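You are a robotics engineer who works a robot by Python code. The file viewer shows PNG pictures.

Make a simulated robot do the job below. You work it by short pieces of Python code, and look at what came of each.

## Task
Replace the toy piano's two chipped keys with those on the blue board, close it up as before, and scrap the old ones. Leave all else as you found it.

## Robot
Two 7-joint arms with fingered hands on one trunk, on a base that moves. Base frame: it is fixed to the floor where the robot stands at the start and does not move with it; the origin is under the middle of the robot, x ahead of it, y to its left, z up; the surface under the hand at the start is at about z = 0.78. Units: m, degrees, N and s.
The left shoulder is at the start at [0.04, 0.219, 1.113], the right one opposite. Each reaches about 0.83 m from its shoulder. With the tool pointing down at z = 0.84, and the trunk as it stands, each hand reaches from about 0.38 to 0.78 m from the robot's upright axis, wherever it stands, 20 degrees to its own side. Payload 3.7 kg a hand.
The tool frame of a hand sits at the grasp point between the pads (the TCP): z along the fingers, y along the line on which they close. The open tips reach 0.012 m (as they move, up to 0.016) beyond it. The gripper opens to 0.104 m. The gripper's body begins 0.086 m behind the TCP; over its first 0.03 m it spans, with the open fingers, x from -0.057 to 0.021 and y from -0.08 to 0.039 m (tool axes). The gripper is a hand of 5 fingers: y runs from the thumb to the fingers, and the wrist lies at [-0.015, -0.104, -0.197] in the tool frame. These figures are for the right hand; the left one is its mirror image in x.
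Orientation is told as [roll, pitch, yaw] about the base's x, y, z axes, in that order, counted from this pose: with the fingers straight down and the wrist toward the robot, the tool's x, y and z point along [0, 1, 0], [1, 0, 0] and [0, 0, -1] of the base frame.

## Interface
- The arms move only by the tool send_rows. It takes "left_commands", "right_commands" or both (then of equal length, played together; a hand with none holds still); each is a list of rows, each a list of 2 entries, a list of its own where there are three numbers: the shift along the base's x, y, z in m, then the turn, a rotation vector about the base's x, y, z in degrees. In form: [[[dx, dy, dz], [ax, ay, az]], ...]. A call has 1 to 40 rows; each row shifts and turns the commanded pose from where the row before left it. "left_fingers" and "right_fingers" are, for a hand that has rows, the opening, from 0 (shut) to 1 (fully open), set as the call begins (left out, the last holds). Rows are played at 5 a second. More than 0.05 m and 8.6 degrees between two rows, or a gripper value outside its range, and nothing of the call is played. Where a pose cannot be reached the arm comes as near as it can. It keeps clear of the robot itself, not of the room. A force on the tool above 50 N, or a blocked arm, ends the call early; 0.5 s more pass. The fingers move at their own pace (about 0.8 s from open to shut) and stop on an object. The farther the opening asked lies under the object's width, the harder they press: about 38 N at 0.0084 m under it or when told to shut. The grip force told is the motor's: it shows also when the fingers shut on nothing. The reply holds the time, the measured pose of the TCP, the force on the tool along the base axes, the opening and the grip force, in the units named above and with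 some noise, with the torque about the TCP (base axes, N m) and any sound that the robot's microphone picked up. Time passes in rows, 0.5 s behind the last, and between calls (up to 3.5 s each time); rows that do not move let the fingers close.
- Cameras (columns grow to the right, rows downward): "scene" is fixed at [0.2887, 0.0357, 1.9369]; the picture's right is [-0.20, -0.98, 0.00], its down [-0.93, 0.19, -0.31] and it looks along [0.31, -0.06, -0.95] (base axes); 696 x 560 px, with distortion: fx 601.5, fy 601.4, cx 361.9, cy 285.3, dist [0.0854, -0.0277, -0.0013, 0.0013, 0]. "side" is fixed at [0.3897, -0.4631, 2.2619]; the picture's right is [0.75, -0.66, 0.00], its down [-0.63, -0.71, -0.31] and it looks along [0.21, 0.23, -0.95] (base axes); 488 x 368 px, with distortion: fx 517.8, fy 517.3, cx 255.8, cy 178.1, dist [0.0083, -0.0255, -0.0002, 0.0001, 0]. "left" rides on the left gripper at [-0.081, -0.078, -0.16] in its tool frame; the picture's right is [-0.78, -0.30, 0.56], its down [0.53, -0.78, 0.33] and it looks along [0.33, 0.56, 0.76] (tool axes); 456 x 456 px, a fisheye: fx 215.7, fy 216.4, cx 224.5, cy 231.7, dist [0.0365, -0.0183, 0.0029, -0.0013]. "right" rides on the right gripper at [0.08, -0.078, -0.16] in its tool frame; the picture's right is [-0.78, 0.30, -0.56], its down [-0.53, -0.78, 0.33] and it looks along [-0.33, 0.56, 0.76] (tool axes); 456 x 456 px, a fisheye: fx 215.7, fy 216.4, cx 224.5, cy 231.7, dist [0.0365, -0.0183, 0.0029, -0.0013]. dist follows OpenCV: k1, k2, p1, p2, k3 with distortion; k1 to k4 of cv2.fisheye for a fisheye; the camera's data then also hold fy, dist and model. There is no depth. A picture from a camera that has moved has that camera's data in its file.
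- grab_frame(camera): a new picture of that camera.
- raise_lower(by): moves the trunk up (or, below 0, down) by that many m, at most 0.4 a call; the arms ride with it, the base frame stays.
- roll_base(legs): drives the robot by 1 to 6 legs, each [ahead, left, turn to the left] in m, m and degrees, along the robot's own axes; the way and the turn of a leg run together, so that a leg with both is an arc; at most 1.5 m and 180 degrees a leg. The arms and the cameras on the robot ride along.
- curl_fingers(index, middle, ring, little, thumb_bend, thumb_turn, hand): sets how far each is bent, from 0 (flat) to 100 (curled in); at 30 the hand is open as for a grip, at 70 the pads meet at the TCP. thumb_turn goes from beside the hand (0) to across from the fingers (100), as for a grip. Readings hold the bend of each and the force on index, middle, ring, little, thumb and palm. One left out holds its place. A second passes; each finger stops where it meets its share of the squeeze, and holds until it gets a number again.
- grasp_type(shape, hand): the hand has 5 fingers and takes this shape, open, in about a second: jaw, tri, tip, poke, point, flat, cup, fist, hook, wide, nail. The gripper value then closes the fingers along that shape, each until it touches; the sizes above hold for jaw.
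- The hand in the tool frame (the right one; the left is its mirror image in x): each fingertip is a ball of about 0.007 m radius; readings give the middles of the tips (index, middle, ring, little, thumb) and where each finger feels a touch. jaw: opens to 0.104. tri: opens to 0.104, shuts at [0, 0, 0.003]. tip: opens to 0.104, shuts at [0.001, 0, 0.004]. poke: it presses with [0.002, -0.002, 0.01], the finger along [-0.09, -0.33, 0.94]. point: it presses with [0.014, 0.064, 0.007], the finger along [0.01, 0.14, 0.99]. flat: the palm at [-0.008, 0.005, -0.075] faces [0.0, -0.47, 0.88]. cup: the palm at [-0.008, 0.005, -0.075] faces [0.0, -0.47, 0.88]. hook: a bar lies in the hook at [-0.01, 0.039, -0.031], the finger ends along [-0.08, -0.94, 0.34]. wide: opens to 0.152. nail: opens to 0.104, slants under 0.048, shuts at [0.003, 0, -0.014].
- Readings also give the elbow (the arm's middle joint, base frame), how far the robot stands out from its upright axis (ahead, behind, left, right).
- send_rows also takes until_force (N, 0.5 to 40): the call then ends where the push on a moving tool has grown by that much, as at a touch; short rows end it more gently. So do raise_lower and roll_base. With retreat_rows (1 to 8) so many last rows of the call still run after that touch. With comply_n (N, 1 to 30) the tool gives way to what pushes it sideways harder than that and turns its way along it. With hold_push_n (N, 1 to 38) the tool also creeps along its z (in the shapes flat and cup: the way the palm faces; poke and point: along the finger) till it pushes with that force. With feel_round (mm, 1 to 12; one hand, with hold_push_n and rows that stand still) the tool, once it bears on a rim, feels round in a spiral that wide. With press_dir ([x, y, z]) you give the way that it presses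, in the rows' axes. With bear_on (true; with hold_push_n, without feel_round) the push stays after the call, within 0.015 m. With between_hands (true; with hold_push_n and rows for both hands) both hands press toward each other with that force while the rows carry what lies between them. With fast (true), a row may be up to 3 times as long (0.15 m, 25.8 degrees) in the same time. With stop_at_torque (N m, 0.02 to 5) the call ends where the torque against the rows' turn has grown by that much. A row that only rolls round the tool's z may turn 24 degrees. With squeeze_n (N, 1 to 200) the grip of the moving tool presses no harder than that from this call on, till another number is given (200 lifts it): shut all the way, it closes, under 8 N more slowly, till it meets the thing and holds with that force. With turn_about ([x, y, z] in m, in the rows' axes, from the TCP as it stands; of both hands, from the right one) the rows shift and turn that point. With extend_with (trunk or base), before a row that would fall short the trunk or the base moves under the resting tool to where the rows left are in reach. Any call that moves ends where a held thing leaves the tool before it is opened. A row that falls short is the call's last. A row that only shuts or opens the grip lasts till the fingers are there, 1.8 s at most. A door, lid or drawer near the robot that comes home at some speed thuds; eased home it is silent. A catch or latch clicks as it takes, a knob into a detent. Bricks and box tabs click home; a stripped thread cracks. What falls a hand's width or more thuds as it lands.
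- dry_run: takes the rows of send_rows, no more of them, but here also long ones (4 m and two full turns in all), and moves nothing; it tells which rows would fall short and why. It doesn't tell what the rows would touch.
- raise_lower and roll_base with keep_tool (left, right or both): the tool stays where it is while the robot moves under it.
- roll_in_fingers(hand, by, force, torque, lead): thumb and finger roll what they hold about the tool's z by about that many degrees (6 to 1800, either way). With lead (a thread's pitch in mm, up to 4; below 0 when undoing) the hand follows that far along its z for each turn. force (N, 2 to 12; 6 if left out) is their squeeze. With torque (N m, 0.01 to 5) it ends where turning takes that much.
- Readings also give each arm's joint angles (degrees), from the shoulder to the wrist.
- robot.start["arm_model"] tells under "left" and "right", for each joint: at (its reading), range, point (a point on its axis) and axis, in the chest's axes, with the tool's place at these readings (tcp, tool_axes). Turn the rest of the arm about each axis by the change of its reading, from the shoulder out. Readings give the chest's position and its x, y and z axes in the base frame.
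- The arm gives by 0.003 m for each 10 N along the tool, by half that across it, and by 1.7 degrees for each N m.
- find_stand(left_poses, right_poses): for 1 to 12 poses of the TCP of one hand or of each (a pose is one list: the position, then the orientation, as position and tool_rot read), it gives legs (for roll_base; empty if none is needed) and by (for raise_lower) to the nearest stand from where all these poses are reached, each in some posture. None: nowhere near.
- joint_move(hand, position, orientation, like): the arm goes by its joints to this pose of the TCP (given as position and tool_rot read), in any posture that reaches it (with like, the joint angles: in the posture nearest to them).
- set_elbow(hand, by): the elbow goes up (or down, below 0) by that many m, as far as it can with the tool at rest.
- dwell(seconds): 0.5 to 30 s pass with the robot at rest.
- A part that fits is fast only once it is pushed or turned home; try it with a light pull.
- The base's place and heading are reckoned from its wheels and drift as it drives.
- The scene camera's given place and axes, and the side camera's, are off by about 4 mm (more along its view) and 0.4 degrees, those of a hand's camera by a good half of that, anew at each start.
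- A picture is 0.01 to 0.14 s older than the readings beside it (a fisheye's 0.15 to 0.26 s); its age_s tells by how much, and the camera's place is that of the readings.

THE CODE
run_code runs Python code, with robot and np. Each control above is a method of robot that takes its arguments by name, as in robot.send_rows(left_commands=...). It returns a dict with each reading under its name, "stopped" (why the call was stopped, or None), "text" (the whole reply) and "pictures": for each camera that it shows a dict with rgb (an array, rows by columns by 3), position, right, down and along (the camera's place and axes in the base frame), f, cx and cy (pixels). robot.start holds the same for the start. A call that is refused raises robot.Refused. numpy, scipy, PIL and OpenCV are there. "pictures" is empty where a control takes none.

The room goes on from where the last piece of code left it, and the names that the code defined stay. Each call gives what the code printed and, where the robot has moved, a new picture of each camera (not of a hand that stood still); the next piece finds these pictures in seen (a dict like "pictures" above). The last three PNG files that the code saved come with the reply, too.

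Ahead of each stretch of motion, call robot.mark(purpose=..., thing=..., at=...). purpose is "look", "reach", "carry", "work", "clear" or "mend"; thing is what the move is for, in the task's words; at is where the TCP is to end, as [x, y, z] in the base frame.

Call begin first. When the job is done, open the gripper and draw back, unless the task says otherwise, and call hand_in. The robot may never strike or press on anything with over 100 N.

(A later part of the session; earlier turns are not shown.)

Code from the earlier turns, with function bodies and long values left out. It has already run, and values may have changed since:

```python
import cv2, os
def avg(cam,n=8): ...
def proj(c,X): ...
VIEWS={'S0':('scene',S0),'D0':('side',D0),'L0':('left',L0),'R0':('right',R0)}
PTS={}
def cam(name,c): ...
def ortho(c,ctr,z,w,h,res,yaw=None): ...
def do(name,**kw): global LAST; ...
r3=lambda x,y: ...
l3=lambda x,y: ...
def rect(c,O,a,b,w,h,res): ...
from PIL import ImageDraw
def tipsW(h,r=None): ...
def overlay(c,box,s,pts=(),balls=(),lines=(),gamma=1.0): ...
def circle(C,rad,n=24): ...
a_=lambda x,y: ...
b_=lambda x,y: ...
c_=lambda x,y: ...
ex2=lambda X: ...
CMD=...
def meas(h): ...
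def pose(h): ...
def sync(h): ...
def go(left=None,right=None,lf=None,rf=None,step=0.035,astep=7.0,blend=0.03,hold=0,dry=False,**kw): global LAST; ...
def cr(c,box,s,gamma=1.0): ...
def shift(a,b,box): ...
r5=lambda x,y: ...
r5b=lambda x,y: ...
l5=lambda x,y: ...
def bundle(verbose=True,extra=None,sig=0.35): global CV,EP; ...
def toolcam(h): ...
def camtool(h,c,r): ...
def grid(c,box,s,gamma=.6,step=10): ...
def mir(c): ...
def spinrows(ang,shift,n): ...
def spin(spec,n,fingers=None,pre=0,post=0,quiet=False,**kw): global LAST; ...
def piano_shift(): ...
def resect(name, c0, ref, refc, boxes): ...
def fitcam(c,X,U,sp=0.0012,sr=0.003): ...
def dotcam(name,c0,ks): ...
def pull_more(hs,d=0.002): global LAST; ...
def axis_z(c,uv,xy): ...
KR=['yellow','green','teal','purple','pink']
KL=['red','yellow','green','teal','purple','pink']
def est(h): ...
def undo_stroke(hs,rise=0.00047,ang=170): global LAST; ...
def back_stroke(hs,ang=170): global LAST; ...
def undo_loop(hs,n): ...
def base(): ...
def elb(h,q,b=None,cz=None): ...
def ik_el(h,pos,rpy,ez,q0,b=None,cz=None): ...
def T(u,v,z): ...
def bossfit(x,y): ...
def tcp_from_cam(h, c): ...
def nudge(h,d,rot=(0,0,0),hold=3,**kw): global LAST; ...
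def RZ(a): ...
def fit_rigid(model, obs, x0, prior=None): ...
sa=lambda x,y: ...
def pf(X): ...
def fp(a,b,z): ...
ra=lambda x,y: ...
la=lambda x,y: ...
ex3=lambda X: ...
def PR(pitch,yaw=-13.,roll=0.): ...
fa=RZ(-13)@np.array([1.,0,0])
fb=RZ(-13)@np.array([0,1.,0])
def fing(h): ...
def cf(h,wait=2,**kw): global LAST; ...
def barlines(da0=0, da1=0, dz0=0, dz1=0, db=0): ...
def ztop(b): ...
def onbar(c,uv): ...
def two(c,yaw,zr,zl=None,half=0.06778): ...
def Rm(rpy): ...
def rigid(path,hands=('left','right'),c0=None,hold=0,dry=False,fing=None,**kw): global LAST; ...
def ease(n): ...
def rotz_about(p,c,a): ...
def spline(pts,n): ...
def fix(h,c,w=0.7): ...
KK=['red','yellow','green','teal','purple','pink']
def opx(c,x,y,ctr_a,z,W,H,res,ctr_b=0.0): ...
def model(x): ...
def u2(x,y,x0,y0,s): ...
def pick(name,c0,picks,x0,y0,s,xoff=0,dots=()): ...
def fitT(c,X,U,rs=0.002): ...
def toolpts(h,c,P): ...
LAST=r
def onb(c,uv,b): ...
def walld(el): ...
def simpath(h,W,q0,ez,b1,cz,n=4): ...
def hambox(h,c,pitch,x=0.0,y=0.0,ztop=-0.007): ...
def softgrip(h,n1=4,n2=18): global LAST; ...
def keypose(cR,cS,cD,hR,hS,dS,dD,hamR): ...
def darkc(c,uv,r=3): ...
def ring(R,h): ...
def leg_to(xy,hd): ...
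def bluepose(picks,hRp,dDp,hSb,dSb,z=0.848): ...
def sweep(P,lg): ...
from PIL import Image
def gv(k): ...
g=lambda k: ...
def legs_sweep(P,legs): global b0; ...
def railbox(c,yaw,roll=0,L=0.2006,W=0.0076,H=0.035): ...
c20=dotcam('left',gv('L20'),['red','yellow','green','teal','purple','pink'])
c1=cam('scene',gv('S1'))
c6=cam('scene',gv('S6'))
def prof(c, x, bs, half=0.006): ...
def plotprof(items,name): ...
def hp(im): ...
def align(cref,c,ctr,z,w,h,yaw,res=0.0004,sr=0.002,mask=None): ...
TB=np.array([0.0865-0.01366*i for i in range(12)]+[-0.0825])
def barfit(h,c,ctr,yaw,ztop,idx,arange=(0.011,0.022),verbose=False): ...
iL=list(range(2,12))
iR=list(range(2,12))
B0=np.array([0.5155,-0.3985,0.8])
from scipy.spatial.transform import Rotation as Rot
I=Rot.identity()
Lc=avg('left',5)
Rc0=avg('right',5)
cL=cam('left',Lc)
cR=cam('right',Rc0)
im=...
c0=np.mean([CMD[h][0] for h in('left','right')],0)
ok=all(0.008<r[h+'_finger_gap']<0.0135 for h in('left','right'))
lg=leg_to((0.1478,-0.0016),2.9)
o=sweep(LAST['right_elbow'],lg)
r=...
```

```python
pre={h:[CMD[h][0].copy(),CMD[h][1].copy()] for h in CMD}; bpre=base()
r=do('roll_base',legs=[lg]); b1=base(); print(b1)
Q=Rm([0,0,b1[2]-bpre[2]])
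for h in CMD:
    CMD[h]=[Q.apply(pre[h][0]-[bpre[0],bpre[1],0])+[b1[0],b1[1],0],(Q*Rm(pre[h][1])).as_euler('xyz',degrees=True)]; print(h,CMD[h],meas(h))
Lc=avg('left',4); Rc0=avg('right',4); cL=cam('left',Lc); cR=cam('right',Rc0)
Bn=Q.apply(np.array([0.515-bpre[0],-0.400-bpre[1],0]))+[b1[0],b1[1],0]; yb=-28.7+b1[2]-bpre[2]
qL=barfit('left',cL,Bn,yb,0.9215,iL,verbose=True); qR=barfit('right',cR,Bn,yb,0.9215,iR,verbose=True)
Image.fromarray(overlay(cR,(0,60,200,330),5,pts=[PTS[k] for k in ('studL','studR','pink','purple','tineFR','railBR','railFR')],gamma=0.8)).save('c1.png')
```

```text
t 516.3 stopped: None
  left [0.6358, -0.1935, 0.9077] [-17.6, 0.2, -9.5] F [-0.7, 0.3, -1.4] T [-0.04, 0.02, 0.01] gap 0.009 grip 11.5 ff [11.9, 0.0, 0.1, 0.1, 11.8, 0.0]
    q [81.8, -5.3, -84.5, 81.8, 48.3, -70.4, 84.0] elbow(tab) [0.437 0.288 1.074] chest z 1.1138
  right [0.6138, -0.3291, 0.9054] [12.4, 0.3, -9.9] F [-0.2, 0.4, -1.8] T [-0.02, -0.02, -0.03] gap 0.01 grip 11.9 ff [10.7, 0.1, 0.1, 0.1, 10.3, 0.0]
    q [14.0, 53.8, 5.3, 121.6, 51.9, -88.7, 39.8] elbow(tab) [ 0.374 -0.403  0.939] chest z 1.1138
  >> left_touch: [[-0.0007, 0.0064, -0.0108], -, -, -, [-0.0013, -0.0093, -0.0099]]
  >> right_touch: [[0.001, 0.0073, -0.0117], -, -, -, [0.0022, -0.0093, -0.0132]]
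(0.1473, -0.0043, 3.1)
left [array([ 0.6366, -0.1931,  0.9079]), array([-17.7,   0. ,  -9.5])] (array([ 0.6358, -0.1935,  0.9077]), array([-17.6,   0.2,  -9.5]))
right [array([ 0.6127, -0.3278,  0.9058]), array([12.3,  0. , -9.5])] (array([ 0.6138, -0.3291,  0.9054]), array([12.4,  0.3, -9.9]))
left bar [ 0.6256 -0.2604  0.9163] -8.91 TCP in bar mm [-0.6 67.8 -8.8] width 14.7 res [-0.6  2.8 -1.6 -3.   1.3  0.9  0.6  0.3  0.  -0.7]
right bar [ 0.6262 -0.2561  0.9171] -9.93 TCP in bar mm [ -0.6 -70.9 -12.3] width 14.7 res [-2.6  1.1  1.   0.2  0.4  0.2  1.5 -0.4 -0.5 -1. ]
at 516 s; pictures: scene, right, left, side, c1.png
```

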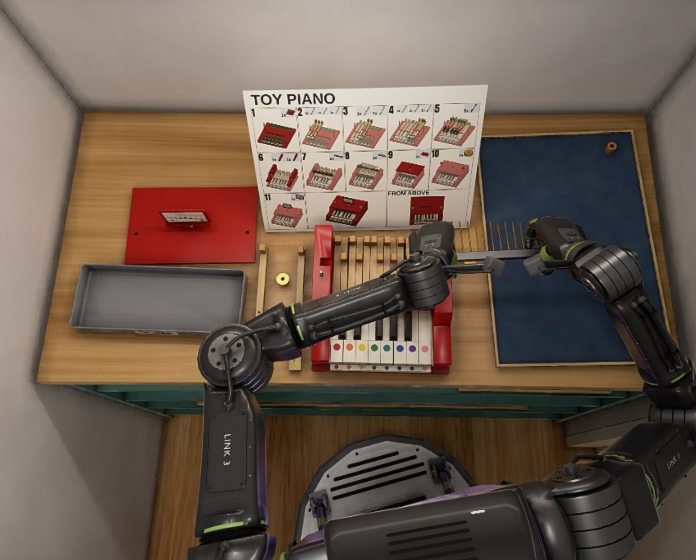

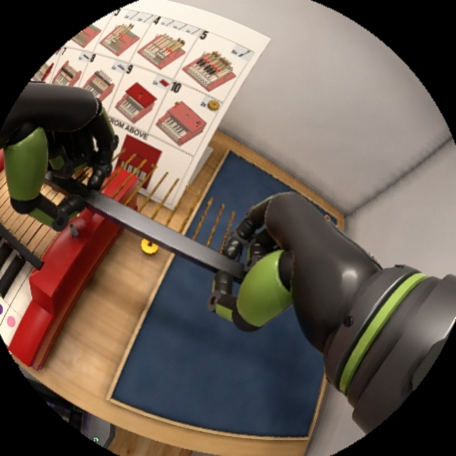

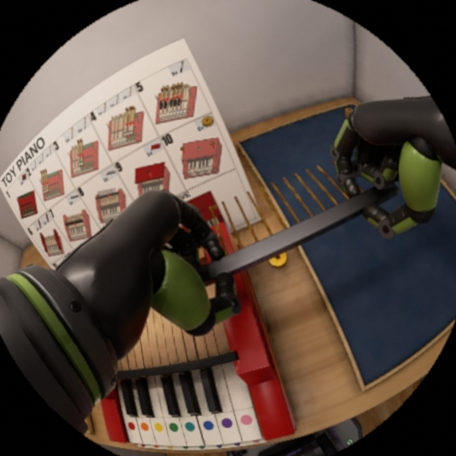

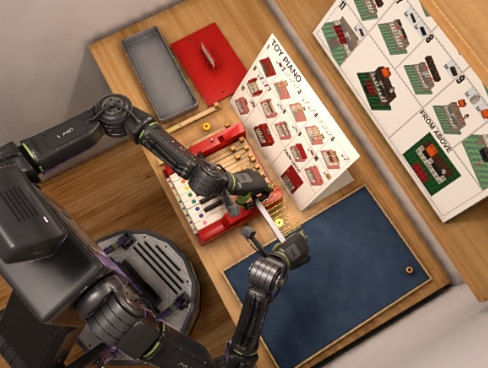

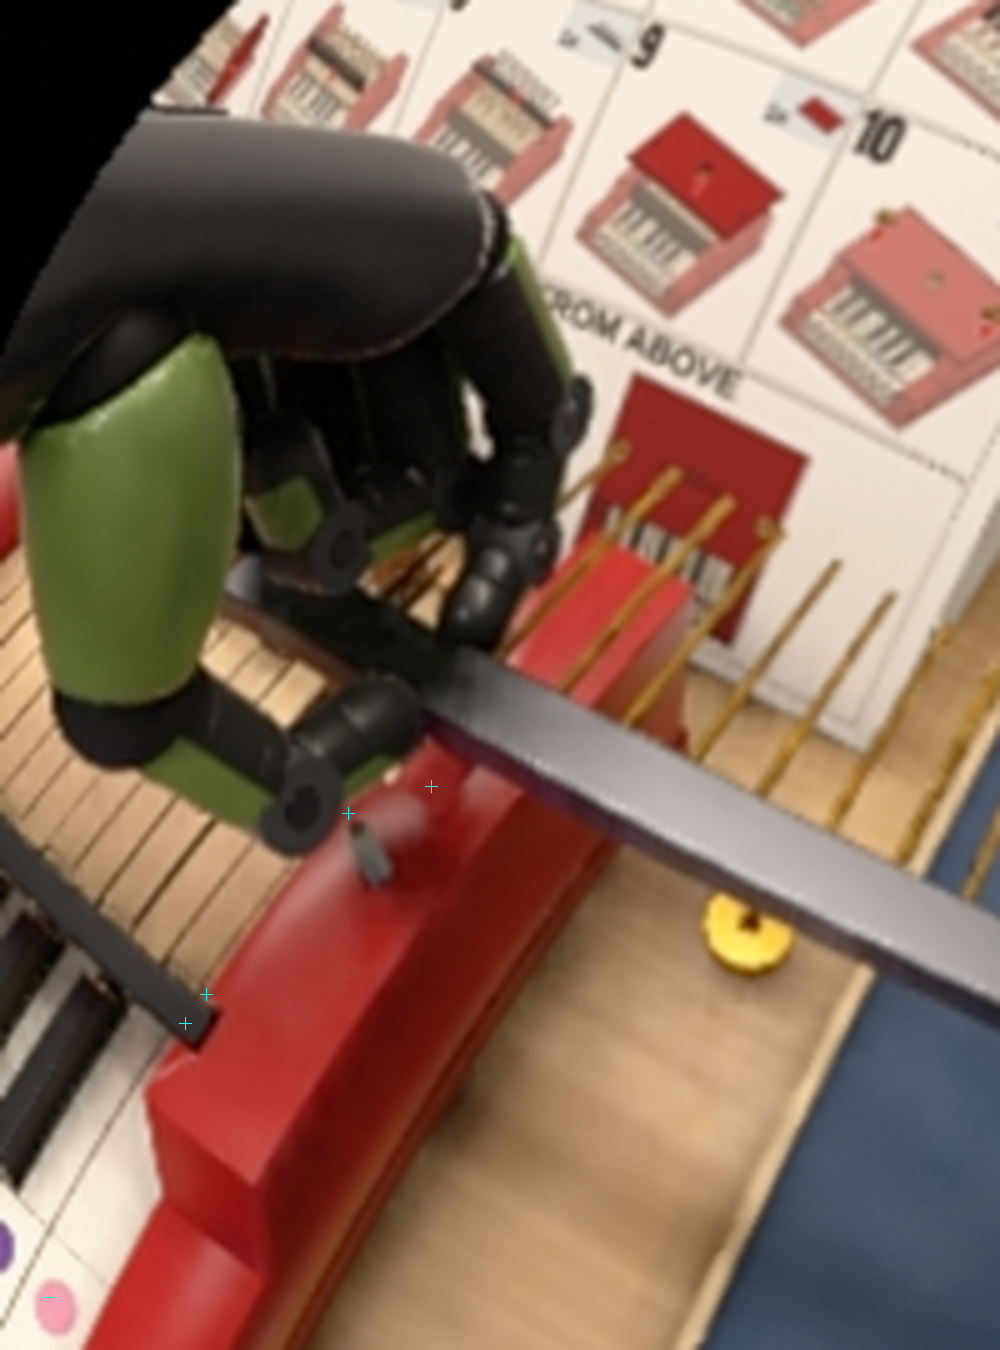

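```python
c0=np.mean([CMD[h][0] for h in('left','right')],0)
tg=fp(0.0268+0.0009,-0.0028,0.875); dy=-12.65-(-9.5)
pts=[np.r_[c0,0],np.r_[c0+0.5*(tg-c0)*[1,1,0]+[0,0,0.004],dy*0.6],np.r_[tg[0],tg[1],0.912,dy],np.r_[tg[0],tg[1],0.897,dy],np.r_[tg,dy]]
P=spline(pts,18); path=[(p[:3],Rm([0,0,p[3]])) for p in P]
print(np.round([pf(p[:3]) for p in P],4))
pr_=lambda p:(p[:3]+Rm([0,0,p[3]]).apply(CMD['right'][0]-c0),[12.3,0,-9.5+p[3]])
simpath('right',[(CMD['right'][0],CMD['right'][1]),pr_(P[8]),pr_(P[-1])],np.array(LAST['right_joint angles']),0.94,base(),1.114,n=3)
r=rigid(path,dry=True)
```

```text
[[ 0.0269 -0.192   0.9069]
 [ 0.0269 -0.1866  0.9072]
 [ 0.0269 -0.178   0.9075]
 [ 0.027  -0.1668  0.9079]
 [ 0.0271 -0.1534  0.9084]
 [ 0.0271 -0.1382  0.909 ]
 [ 0.0272 -0.1217  0.9095]
 [ 0.0273 -0.1043  0.9099]
 [ 0.0273 -0.0865  0.9102]
 [ 0.0274 -0.0686  0.9102]
 [ 0.0275 -0.0512  0.9099]
 [ 0.0276 -0.0348  0.9089]
 [ 0.0276 -0.0197  0.9067]
 [ 0.0277 -0.0078  0.901 ]
 [ 0.0277 -0.0034  0.8909]
 [ 0.0277 -0.0028  0.8824]
 [ 0.0277 -0.0028  0.8769]
 [ 0.0277 -0.0028  0.875 ]]
   [ 0.669 -0.153  0.907] [ 12.   0. -10.] 0.0 [ 20.  53.  -4. 123.  48. -90.  46.] [ 0.393 -0.392  0.94 ] wall 0.108
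   [ 0.668 -0.117  0.908] [ 12.   0. -11.] 0.0 [ 28.  50. -14. 124.  44. -92.  52.] [ 0.416 -0.374  0.94 ] wall 0.126
   [ 0.668 -0.081  0.909] [ 12.   0. -11.] 0.0 [ 34.  46. -22. 124.  41. -95.  57.] [ 0.439 -0.352  0.94 ] wall 0.148
   [ 0.668 -0.053  0.897] [ 12.   0. -12.] 0.0 [ 37.  44. -29. 123.  37. -94.  62.] [ 0.451 -0.338  0.94 ] wall 0.162
   [ 0.668 -0.025  0.886] [ 12.   0. -12.] 0.0 [ 41.  42. -36. 121.  34. -94.  66.] [ 0.462 -0.322  0.94 ] wall 0.178
   [0.668 0.003 0.874] [ 12.   0. -13.] 0.0 [ 44.  39. -43. 119.  31. -93.  70.] [ 0.473 -0.305  0.94 ] wall 0.195
every row is in reach
left fingertips at the last pose, as now bent (base frame): [[0.694, -0.009, 0.89], [0.686, 0.019, 0.929], [0.689, 0.036, 0.931], [0.69, 0.049, 0.932], [0.669, -0.002, 0.89]]
right fingertips at the last pose, as now bent (base frame): [[0.665, -0.144, 0.888], [0.646, -0.16, 0.929], [0.64, -0.177, 0.934], [0.637, -0.19, 0.936], [0.639, -0.139, 0.89]]
at 516 s; pictures: scene, side
```

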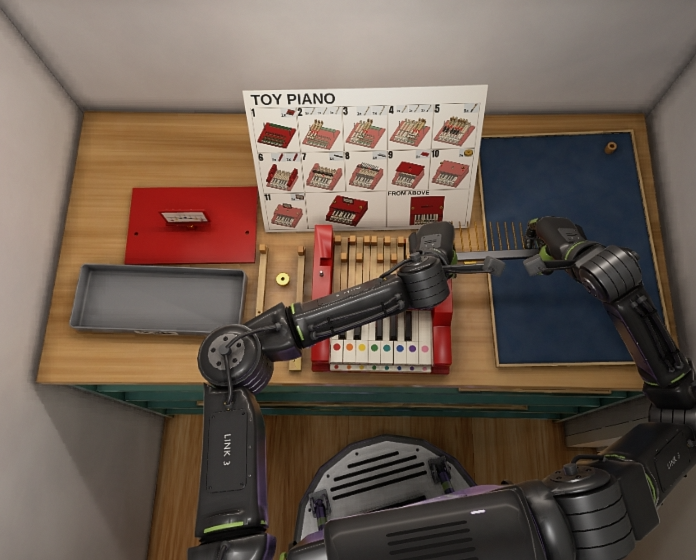

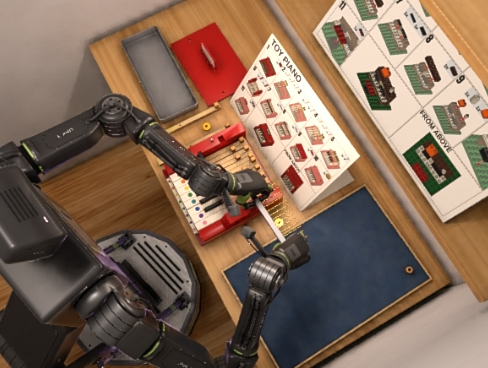

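```python
r=rigid(path,hold=3)
Lc=avg('left',6); Rc0=avg('right',6); S8=avg('scene',8); D8=avg('side',6); VIEWS['L56']=('left',Lc); VIEWS['R56']=('right',Rc0)
cL=cam('left',Lc); cR=cam('right',Rc0); cS=cam('scene',S8)
try:
    cL=dotcam('left',Lc,KL); cR=dotcam('right',Rc0,KR); print(cL['rms'],cR['rms'])
except Exception as e: print(e)
for h,c in(('left',cL),('right',cR)): p,o=tcp_from_cam(h,c); print(h,np.round(pf(p),4),np.round(o,2),np.round(pf(CMD[h][0]),4))
hl=barlines(dz0=0.020,dz1=0.020)
Image.fromarray(np.concatenate([overlay(cL,(130,120,456,456),2.4,lines=hl,gamma=0.7),overlay(cR,(0,120,326,456),2.4,lines=hl,gamma=0.7)],1)).save('c1.png')
Image.fromarray(np.concatenate([overlay(cS,(300,215,470,300),8,lines=hl,gamma=0.7),overlay(c1,(300,215,470,300),8,lines=barlines(),gamma=0.7)],0)).save('c2.png')
```

```text
t 520.5 stopped: None
  left [0.6848, -0.0077, 0.8768] [-17.4, 0.5, -12.6] F [-0.3, 0.4, -1.2] T [-0.03, 0.0, 0.03] gap 0.0088 grip 11.9 ff [11.6, 0.1, 0.0, 0.0, 11.2, 0.0]
    q [78.7, 24.4, -84.8, 94.6, 55.9, -58.1, 66.4] elbow(tab) [0.377 0.435 1.06 ] chest z 1.1157
  right [0.6532, -0.1416, 0.8743] [12.3, 0.3, -13.0] F [-0.8, 0.8, -2.5] T [0.05, -0.01, -0.02] gap 0.0096 grip 12.3 ff [10.4, 0.0, 0.0, 0.0, 10.5, 0.1]
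    q [36.0, 30.3, -30.5, 119.2, 24.4, -99.6, 59.8] elbow(tab) [ 0.455 -0.268  0.898] chest z 1.1157
  >> left_mean force: [0.36, -0.29, -1.47]
  >> left_touch: [[-0.0024, 0.0068, -0.0109], -, -, -, [-0.0002, -0.0088, -0.0109]]
  >> right_mean force: [-0.22, 0.18, -1.87]
  >> right_touch: [[0.001, 0.0074, -0.0108], -, -, -, [0.0021, -0.0091, -0.0139]]
  >> left joints allow a turn about the tool's z of: [110.0, -120.0]
  >> right joints allow a turn about the tool's z of: [100.0, -230.0]
0.16558086584468484 0.1909429678228772
left [0.0286 0.067  0.876 ] [-17.47   0.4  -12.6 ] [0.0279 0.0656 0.876 ]
right [ 0.0285 -0.0681  0.8752] [ 12.22   0.31 -12.97] [ 0.0275 -0.0712  0.8739]
at 521 s; pictures: scene, right, left, side, c1.png, c2.png
```

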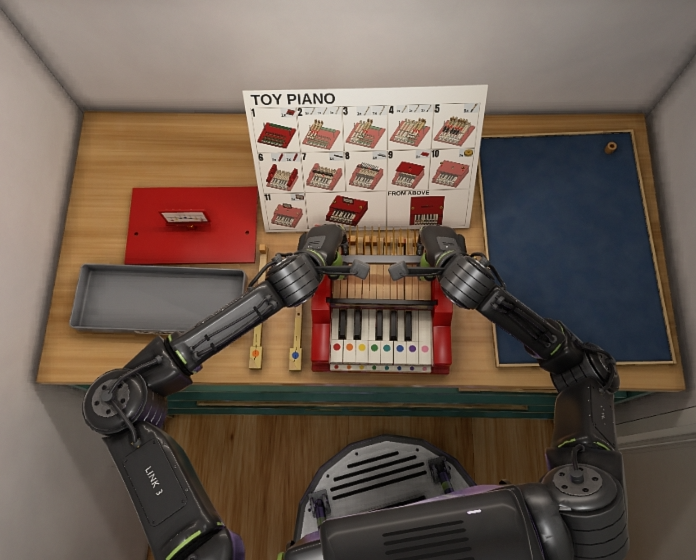

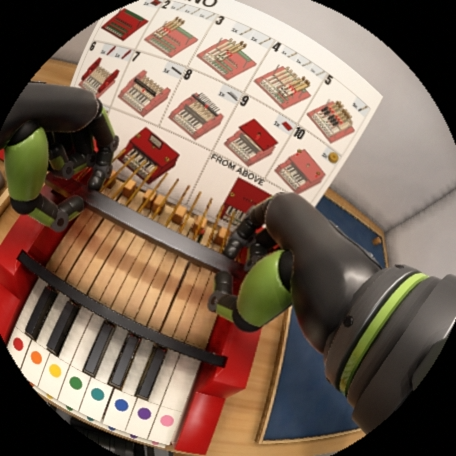

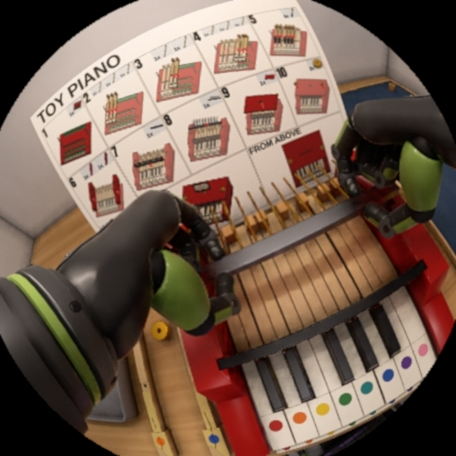

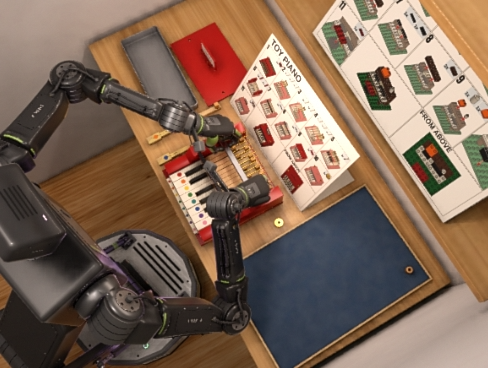

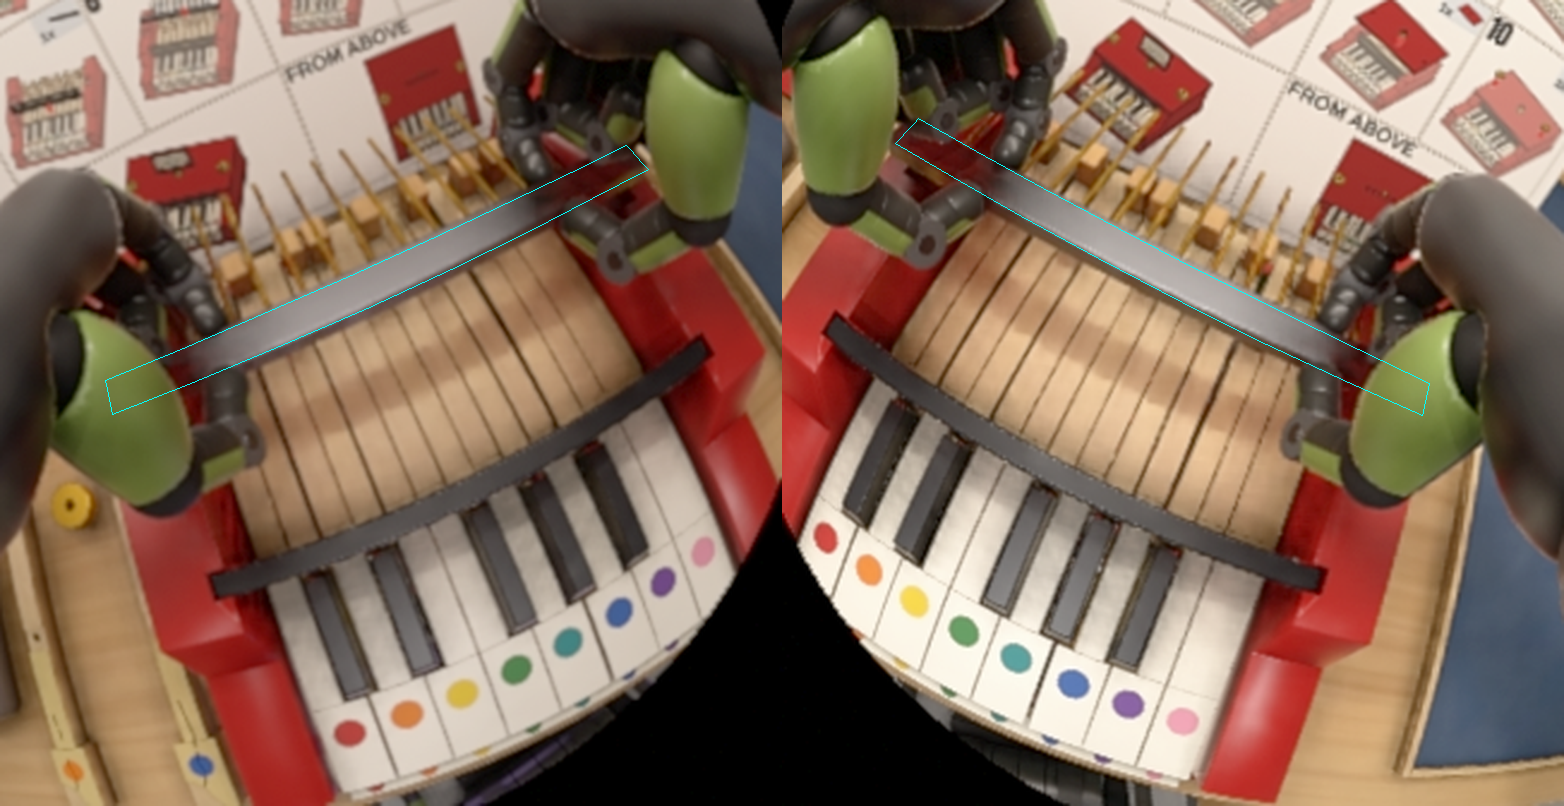

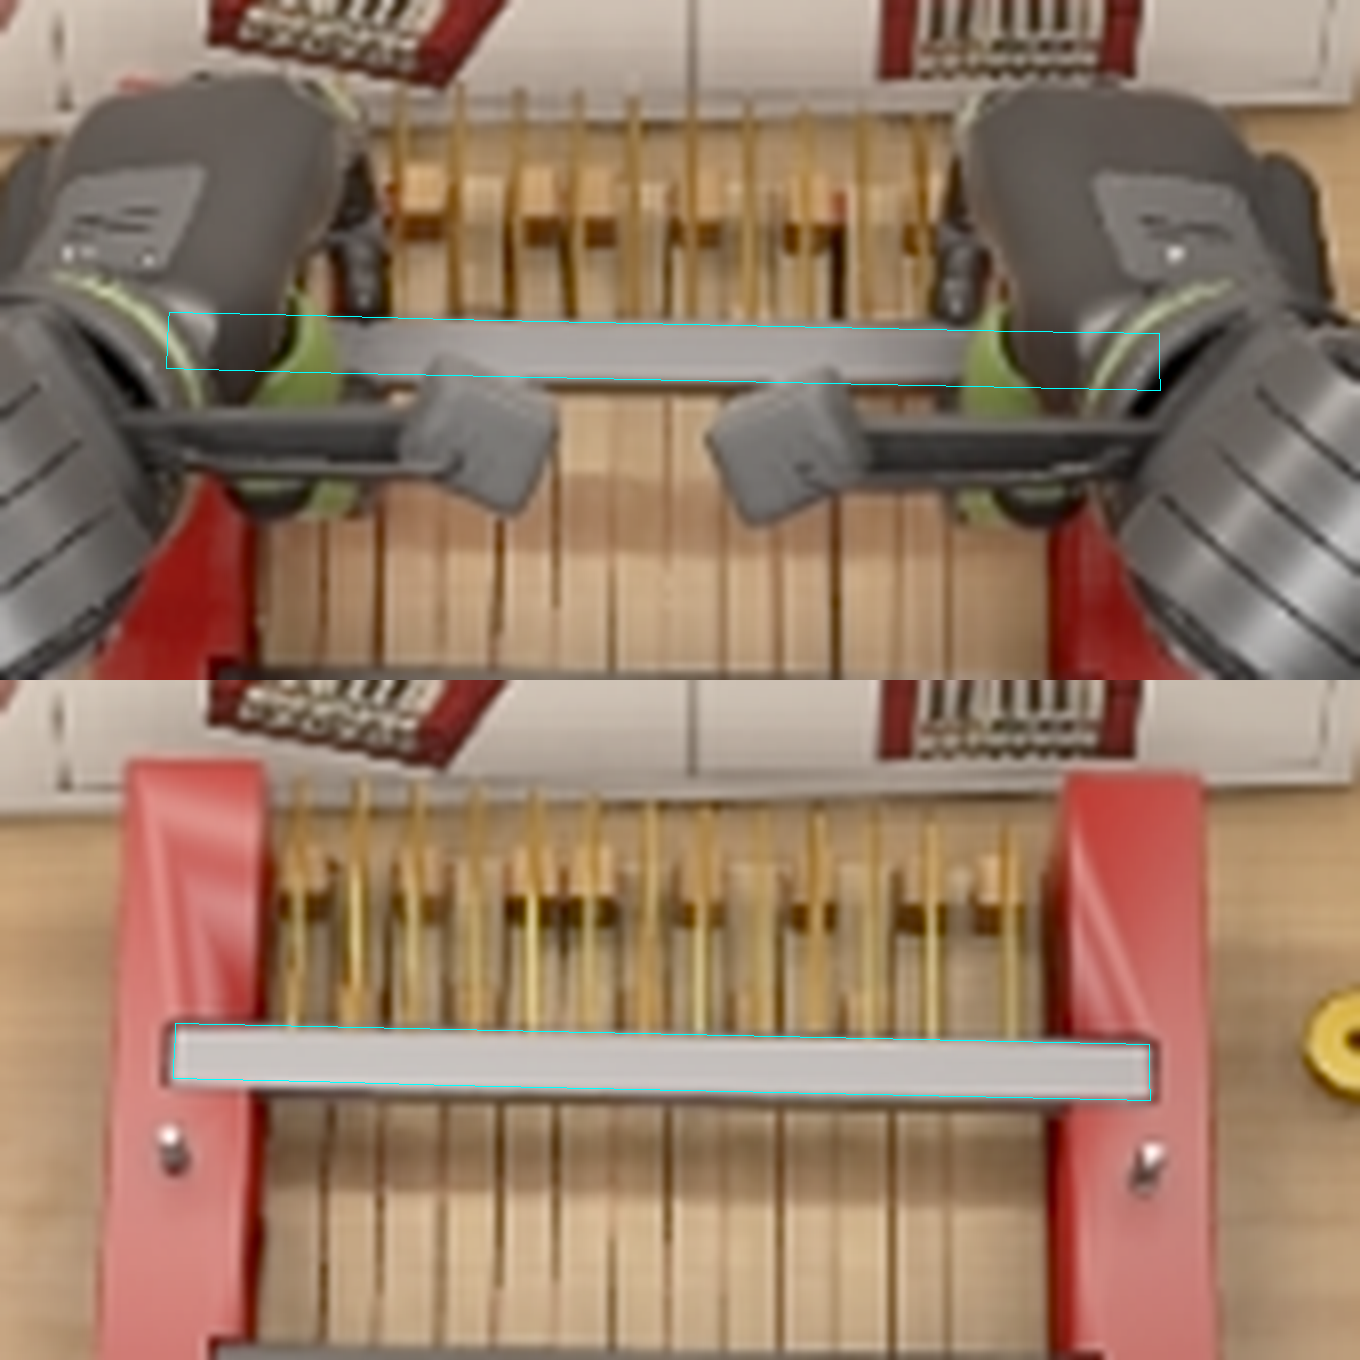

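```python
def samp(c,A,B,z):
    aa,bb=np.meshgrid(A,B,indexing='ij'); P=np.array([fp(a,b,z) for a,b in zip(aa.ravel(),bb.ravel())])
    uv=proj(c,P).reshape(len(A),len(B),2).astype(np.float32); return cv2.remap(c['rgb'].astype(np.float32),uv[...,0],uv[...,1],cv2.INTER_CUBIC)
def tinepos(c,z,idx,a0=0.037,a1=0.060,db=0):
    out=[]
    for i in idx:
        B=TB[i]+db+np.arange(-0.004,0.0041,0.0002); im=samp(c,np.linspace(a0,a1,14),B,z).mean(0); y=(im[:,0]+im[:,1])/2/(im[:,2]+15); y=np.clip(y-(y.min()+0.5*(y.max()-y.min())),0,None); out.append((y*B).sum()/y.sum()-TB[i])
    return np.array(out)
def edges(c,z,bs):
    out=[]
    for b in bs:
        A=np.arange(0.012,0.042,0.0002); im=samp(c,A,b+np.linspace(-0.004,0.004,7),z).mean(1); y=im[:,2]; gq=np.gradient(cv2.GaussianBlur(y[:,None],(0,0),2)[:,0])
        def pk(s,m):
            w=np.clip(s*gq*m,0,None); w=np.clip(w-0.5*w.max(),0,None); return (w*A).sum()/w.sum()
        out.append([pk(1,(A>0.016)&(A<0.025)),pk(-1,(A>0.030)&(A<0.039))])
    return np.array(out)
cl14=dotcam('left',gv('L14'),KL); cr14=dotcam('right',gv('R14'),KR)
np.set_printoptions(linewidth=200)
idx=list(range(2,12)); bs=[0.045,0.03,0.015,0,-0.015,-0.03,-0.045]
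ZH=0.8903
for lab,c,zt in(('S seat',c1,0.8695),('S hov',cS,ZH),('L seat',cl14,0.8695),('L hov',cL,ZH),('R seat',cr14,0.8695),('R hov',cR,ZH)):
    t=tinepos(c,zt-0.005,idx,db=0 if 'seat' in lab else 0.001); e=edges(c,zt,bs)
    print(lab,'tines',np.round(t*1e3,1),'med',round(np.median(t)*1e3,2)); print('      front',np.round(e[:,0]*1e3,1),'back',np.round(e[:,1]*1e3,1))
ims=[ortho(c,fp(0.04,0,0),z,0.27,0.06,0.0002,-13)[0] for c,z in((cl14,0.8695),(cL,ZH),(cr14,0.8695),(cR,ZH),(c1,0.8695),(cS,ZH))]
Image.fromarray((255*(np.concatenate(ims,0)/255.)**0.75).astype(np.uint8)).save('c1.png')
```

```text
S seat tines [-0.1 -1.  -1.2 -0.6 -0.9 -1.2  0.1  0.1 -2.5  0. ] med -0.74
      front [18.9 18.9 18.8 19.1 19.3 19.2 19.3] back [33.2 33.4 33.4 33.4 33.1 33.2 33.5]
S hov tines [3.2 3.  3.8 3.6 2.7 2.4 2.4 3.1 3.3 3.4] med 3.16
      front [23.4 19.7 19.3 19.4 19.7 20.2 20.7] back [33.4 33.4 33.2 34.  33.6 33.3 33.7]
L seat tines [3.6 3.4 2.9 2.7 2.8 2.4 2.9 3.4 3.2 3.4] med 3.06
      front [16.4 16.6 16.9 17.5 18.  18.6 19.6] back [30.8 30.8 31.5 31.7 32.3 32.5 32.5]
L hov tines [1.9 2.7 1.7 1.7 1.5 2.3 2.1 2.1 2.6 2.8] med 2.09
      front [19.9 20.1 20.4 20.7 21.1 21.4 21.8] back [33.9 34.1 34.3 34.6 34.6 34.5 35.6]
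R seat tines [ 3.7 -1.2  3.7  3.6  3.6  3.4  3.6  3.6  3.7  3.8] med 3.63
      front [16.3 16.4 16.7 16.9 17.5 18.  18.6] back [30.3 30.9 30.9 31.5 31.7 32.3 32.8]
R hov tines [2.5 1.9 1.7 1.8 1.9 1.9 2.4 2.5 2.6 3.3] med 2.15
      front [19.9 20.  20.2 20.3 20.5 20.8 21.1] back [33.8 33.9 34.1 34.4 34.4 35.  34.4]
at 521 s; pictures: c1.png
```

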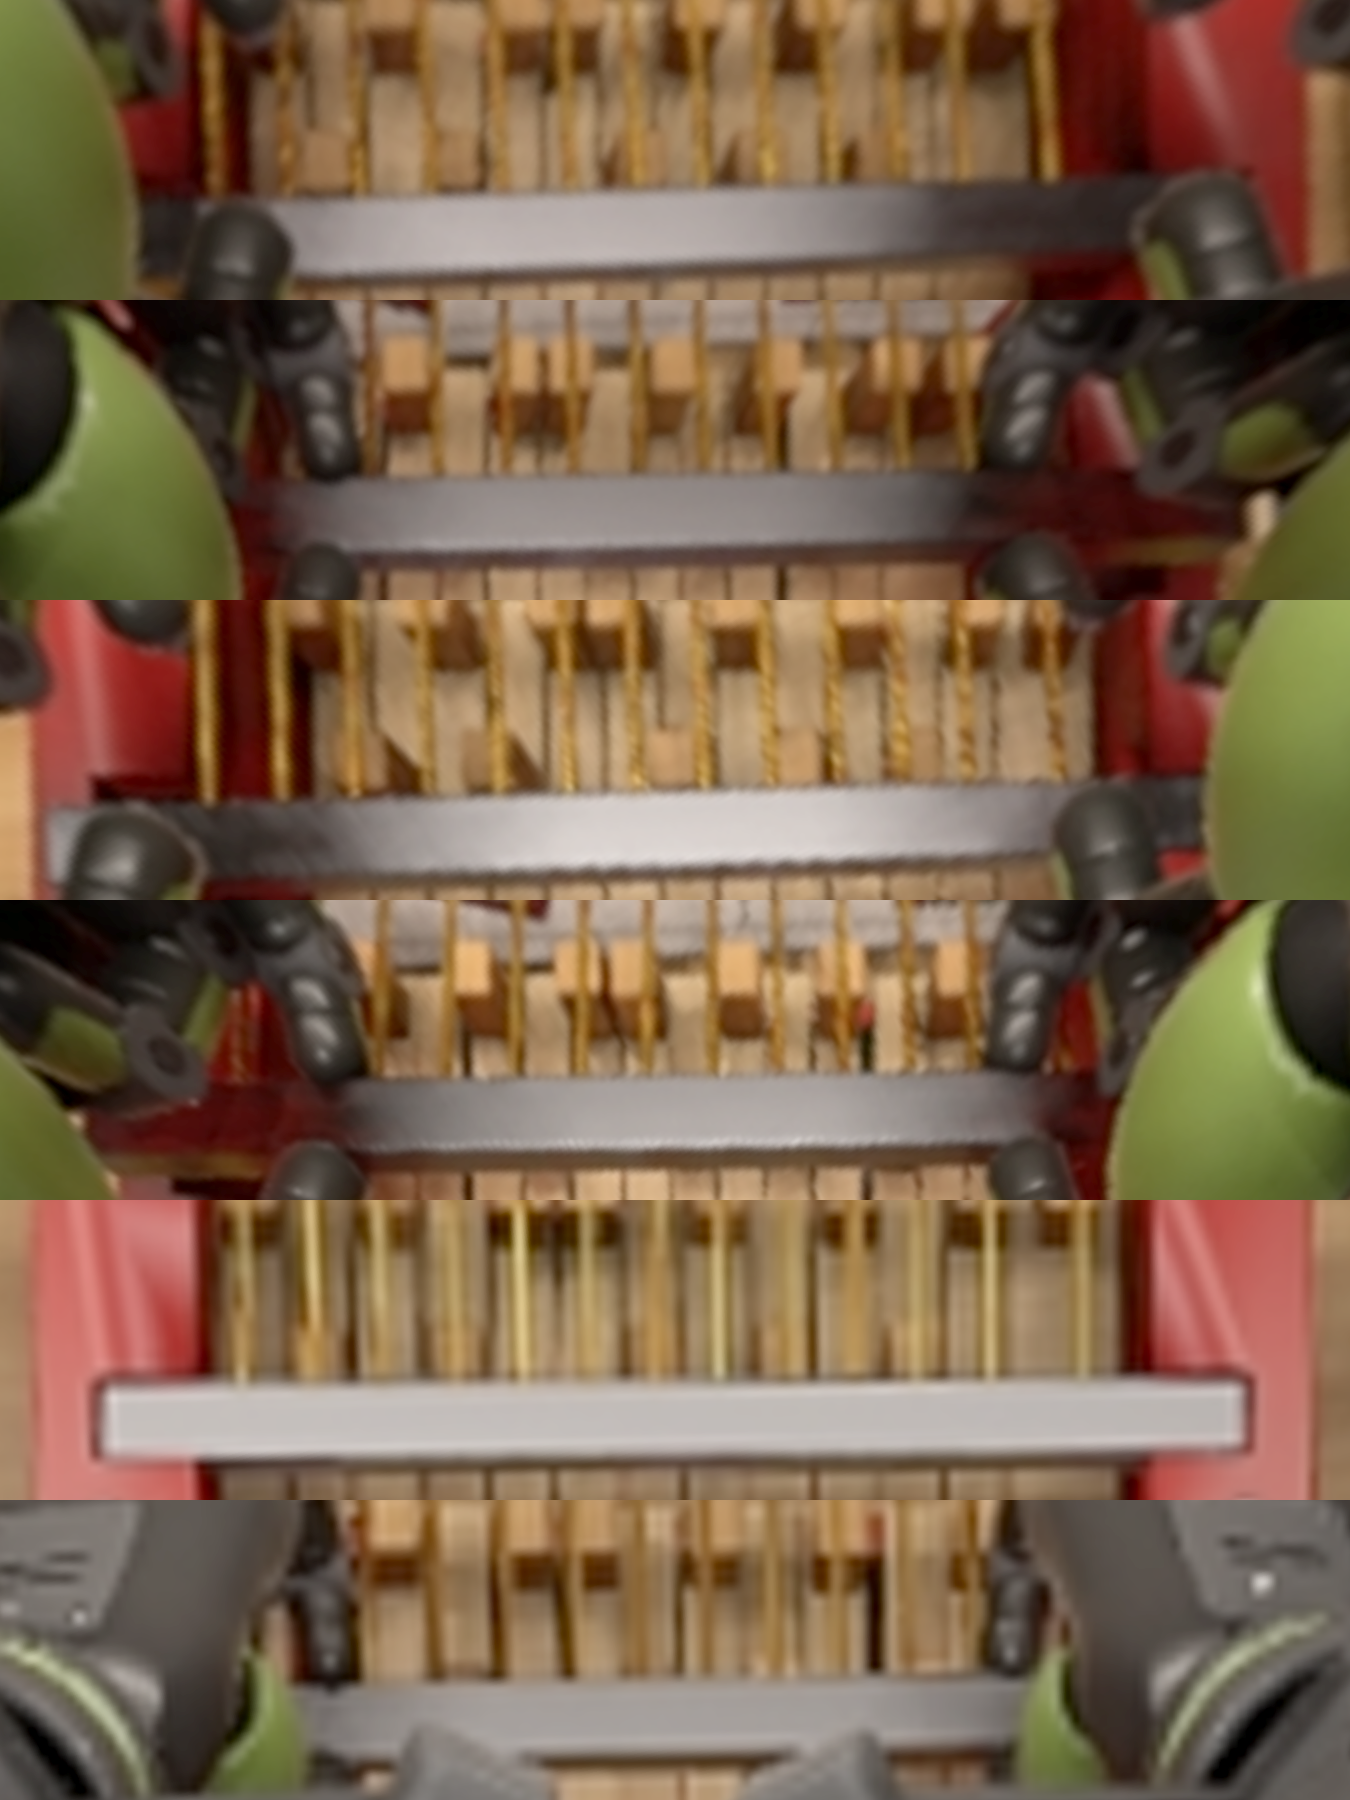

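```python
cr13=dotcam('right',gv('R13'),KK); print(cr13['rms'])
t=tinepos(cr13,0.8645,list(range(0,9))); e=edges(cr13,0.8695,[0.075,0.06,0.045,0.03,0.015,0]); print(np.round(t*1e3,1),np.round(e.T*1e3,1))
def gridded(c,ctr,z,w=0.04,h=0.04,res=0.0001):
    im=(255*(ortho(c,fp(ctr[0],ctr[1],0),z,w,h,res,-13)[0]/255.)**0.7).astype(np.uint8); I_=Image.fromarray(im); d=ImageDraw.Draw(I_)
    P=lambda a,b:((w/2-(b-ctr[1]))/res,(h/2-(a-ctr[0]))/res)
    s=np.sign(ctr[1]); d.line([P(0.019,s*0.09),P(0.019,s*0.114),P(0.034,s*0.114),P(0.034,s*0.09)],fill=(0,255,255)); return np.array(I_)
cl54=dotcam('left',gv('L54'),KL); 
row1=[gridded(c,(0.0265,0.105),0.870) for c in(cr13,c1,c6)]
rr=[]
for k in('R50','R51','R52','R48'):
    try: cc=dotcam('right',gv(k),KR); rr.append(cc); print(k,cc['rms'])
    except Exception as ex: print(k,ex)
row1.append(gridded(rr[0],(0.0265,0.105),0.870))
row2=[gridded(c,(0.0265,-0.105),0.870) for c in(cl54,c1,c6,c20)]
Image.fromarray(np.concatenate([np.concatenate(row1,1),np.concatenate(row2,1)],0)).save('c1.png')
```

```text
0.032499868871636486
[ 0.8  0.2 -1.3 -0.7  0.1 -1.6 -0.2 -0.6 -0.3] [[19.5 19.6 19.8 20.2 20.2 20.3]
 [33.9 33.9 33.9 33.1 33.7 33.8]]
R50 Residuals are not finite in the initial point.
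R51 Residuals are not finite in the initial point.
code13:27: RuntimeWarning: divide by zero encountered in divide
  m=np.percentile(d[rr<rad],90); w=np.clip((d/m-0.35)/0.3,0,1)
R52 Residuals are not finite in the initial point.
R48 3.708476630431822
at 521 s; pictures: c1.png
```

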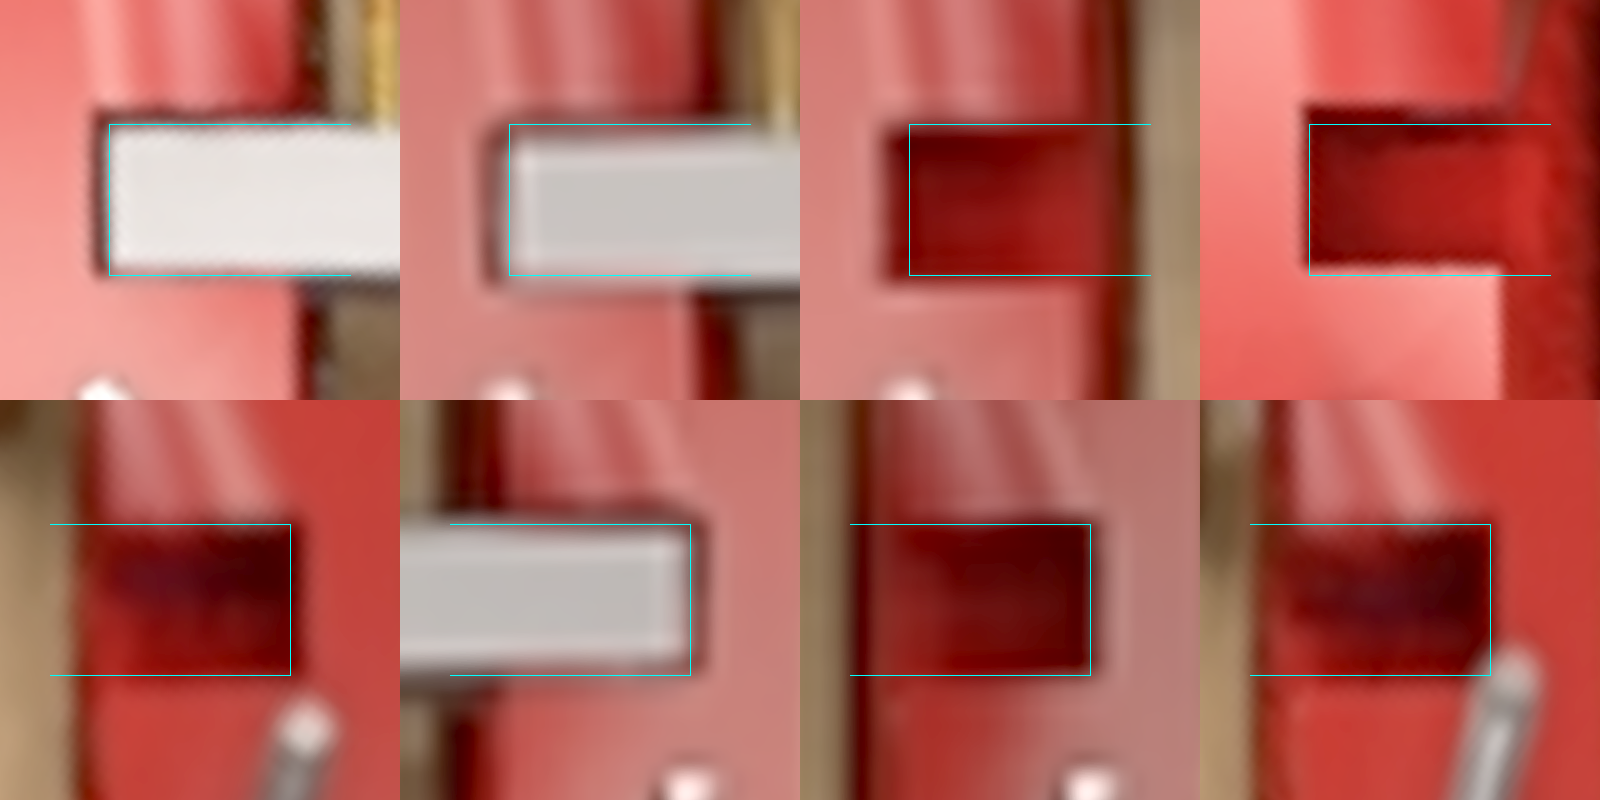

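```python
c0=np.mean([CMD[h][0] for h in('left','right')],0); d=-0.0005*fa-0.0028*fb; Qy=Rm([0,0,-0.5])
path=[(c0+0.6*d+[0,0,-0.001],Rm([0,0,-0.3])),(c0+d+[0,0,-0.003],Qy)]+[(c0+d+[0,0,-z],Qy) for z in(0.005,0.007,0.009,0.011,0.013,0.015,0.017,0.019,0.021,0.0225,0.024)]
r=rigid(path,hold=3,until_force=2.5)
Lc=avg('left',6); Rc0=avg('right',6); S8=avg('scene',8)
cL=dotcam('left',Lc,KL); cR=dotcam('right',Rc0,KR); cS=cam('scene',S8)
for h,c in(('left',cL),('right',cR)): p,o=tcp_from_cam(h,c); print(h,np.round(pf(p),4),np.round(o,2),np.round(pf(CMD[h][0]),4))
ZH=np.mean([tcp_from_cam(h,c)[0][2] for h,c in(('left',cL),('right',cR))])+0.0147; print(ZH)
for lab,c,zt in(('S',cS,ZH),('L',cL,ZH),('R',cR,ZH)):
    t=tinepos(c,zt-0.005,idx); e=edges(c,zt,bs)
    print(lab,'tines',np.round(t*1e3,1),'med',round(np.median(t)*1e3,2)); print('      front',np.round(e[:,0]*1e3,1),'back',np.round(e[:,1]*1e3,1))
Image.fromarray(np.concatenate([cr(cL,(320,140,430,250),7,0.6),cr(cR,(25,125,135,235),7,0.6)],1)).save('c1.png')
```

```text
t 523.0 stopped: stopped in row 10 (right hand): the force on the tool changed by as much as was asked; the commanded pose now lies on the row's line, as far along as the tool got
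  left [0.6837, -0.0099, 0.8619] [-17.4, 0.0, -13.0] F [1.1, -1.4, -1.3] T [0.0, 0.05, 0.04] gap 0.0089 grip 12.1 ff [12.8, 0.0, 0.1, 0.1, 11.1, 0.1]
    q [77.0, 24.0, -85.2, 94.0, 54.0, -56.7, 66.3] elbow(tab) [0.375 0.433 1.052] chest z 1.1157
  right [0.6509, -0.1444, 0.8606] [12.2, 0.4, -13.5] F [-0.6, 1.2, -1.9] T [-0.02, -0.04, 0.04] gap 0.0097 grip 11.9 ff [11.7, 0.1, 0.0, 0.1, 13.2, 0.1]
    q [33.6, 30.8, -30.7, 119.1, 23.0, -97.6, 60.2] elbow(tab) [ 0.443 -0.273  0.893] chest z 1.1157
  >> left_touch: [[-0.0019, 0.0064, -0.0116], -, -, -, [0.0006, -0.0092, -0.0091]]
  >> right_touch: [[0.0022, 0.0073, -0.0113], -, -, -, [0.0036, -0.009, -0.0118]]
  >> left joints allow a turn about the tool's z of: [110.0, -120.0]
  >> right joints allow a turn about the tool's z of: [100.0, -230.0]
  >> stopped in row 10 (right hand): the force on the tool changed by as much as was asked; the commanded pose now lies on the row's line, as far along as the tool got
left [0.0297 0.064  0.8618] [-17.37  -0.03 -13.06] [0.028  0.0628 0.861 ]
right [ 0.0271 -0.0714  0.86  ] [ 12.27   0.34 -13.48] [ 0.0264 -0.074   0.8609]
0.8755739481570527
S tines [-0.7 -0.8 -1.1 -0.8 -0.6 -0.7 -1.   0.8  0.3  0.8] med -0.66
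      front [22.1 19.7 19.9 20.2 20.6 20.1 19.6] back [33.3 33.4 33.8 33.6 33.3 33.2 34.1]
L tines [-1.2 -1.1 -1.6 -1.7 -1.4 -1.3 -1.1 -1.1 -0.9 -0.8] med -1.14
      front [21.2 21.1 21.1 21.2 21.2 21.3 21.3] back [35.4 35.1 35.1 34.8 34.5 34.9 34.8]
R tines [-1.2 -1.4 -1.9 -1.6 -1.5 -1.4 -1.2 -1.1 -0.9  0.2] med -1.3
      front [21.2 21.1 20.9 20.6 20.5 20.6 20.4] back [34.4 34.4 34.6 34.5 34.2 34.  34. ]
at 523 s; pictures: scene, right, left, side, c1.png
```

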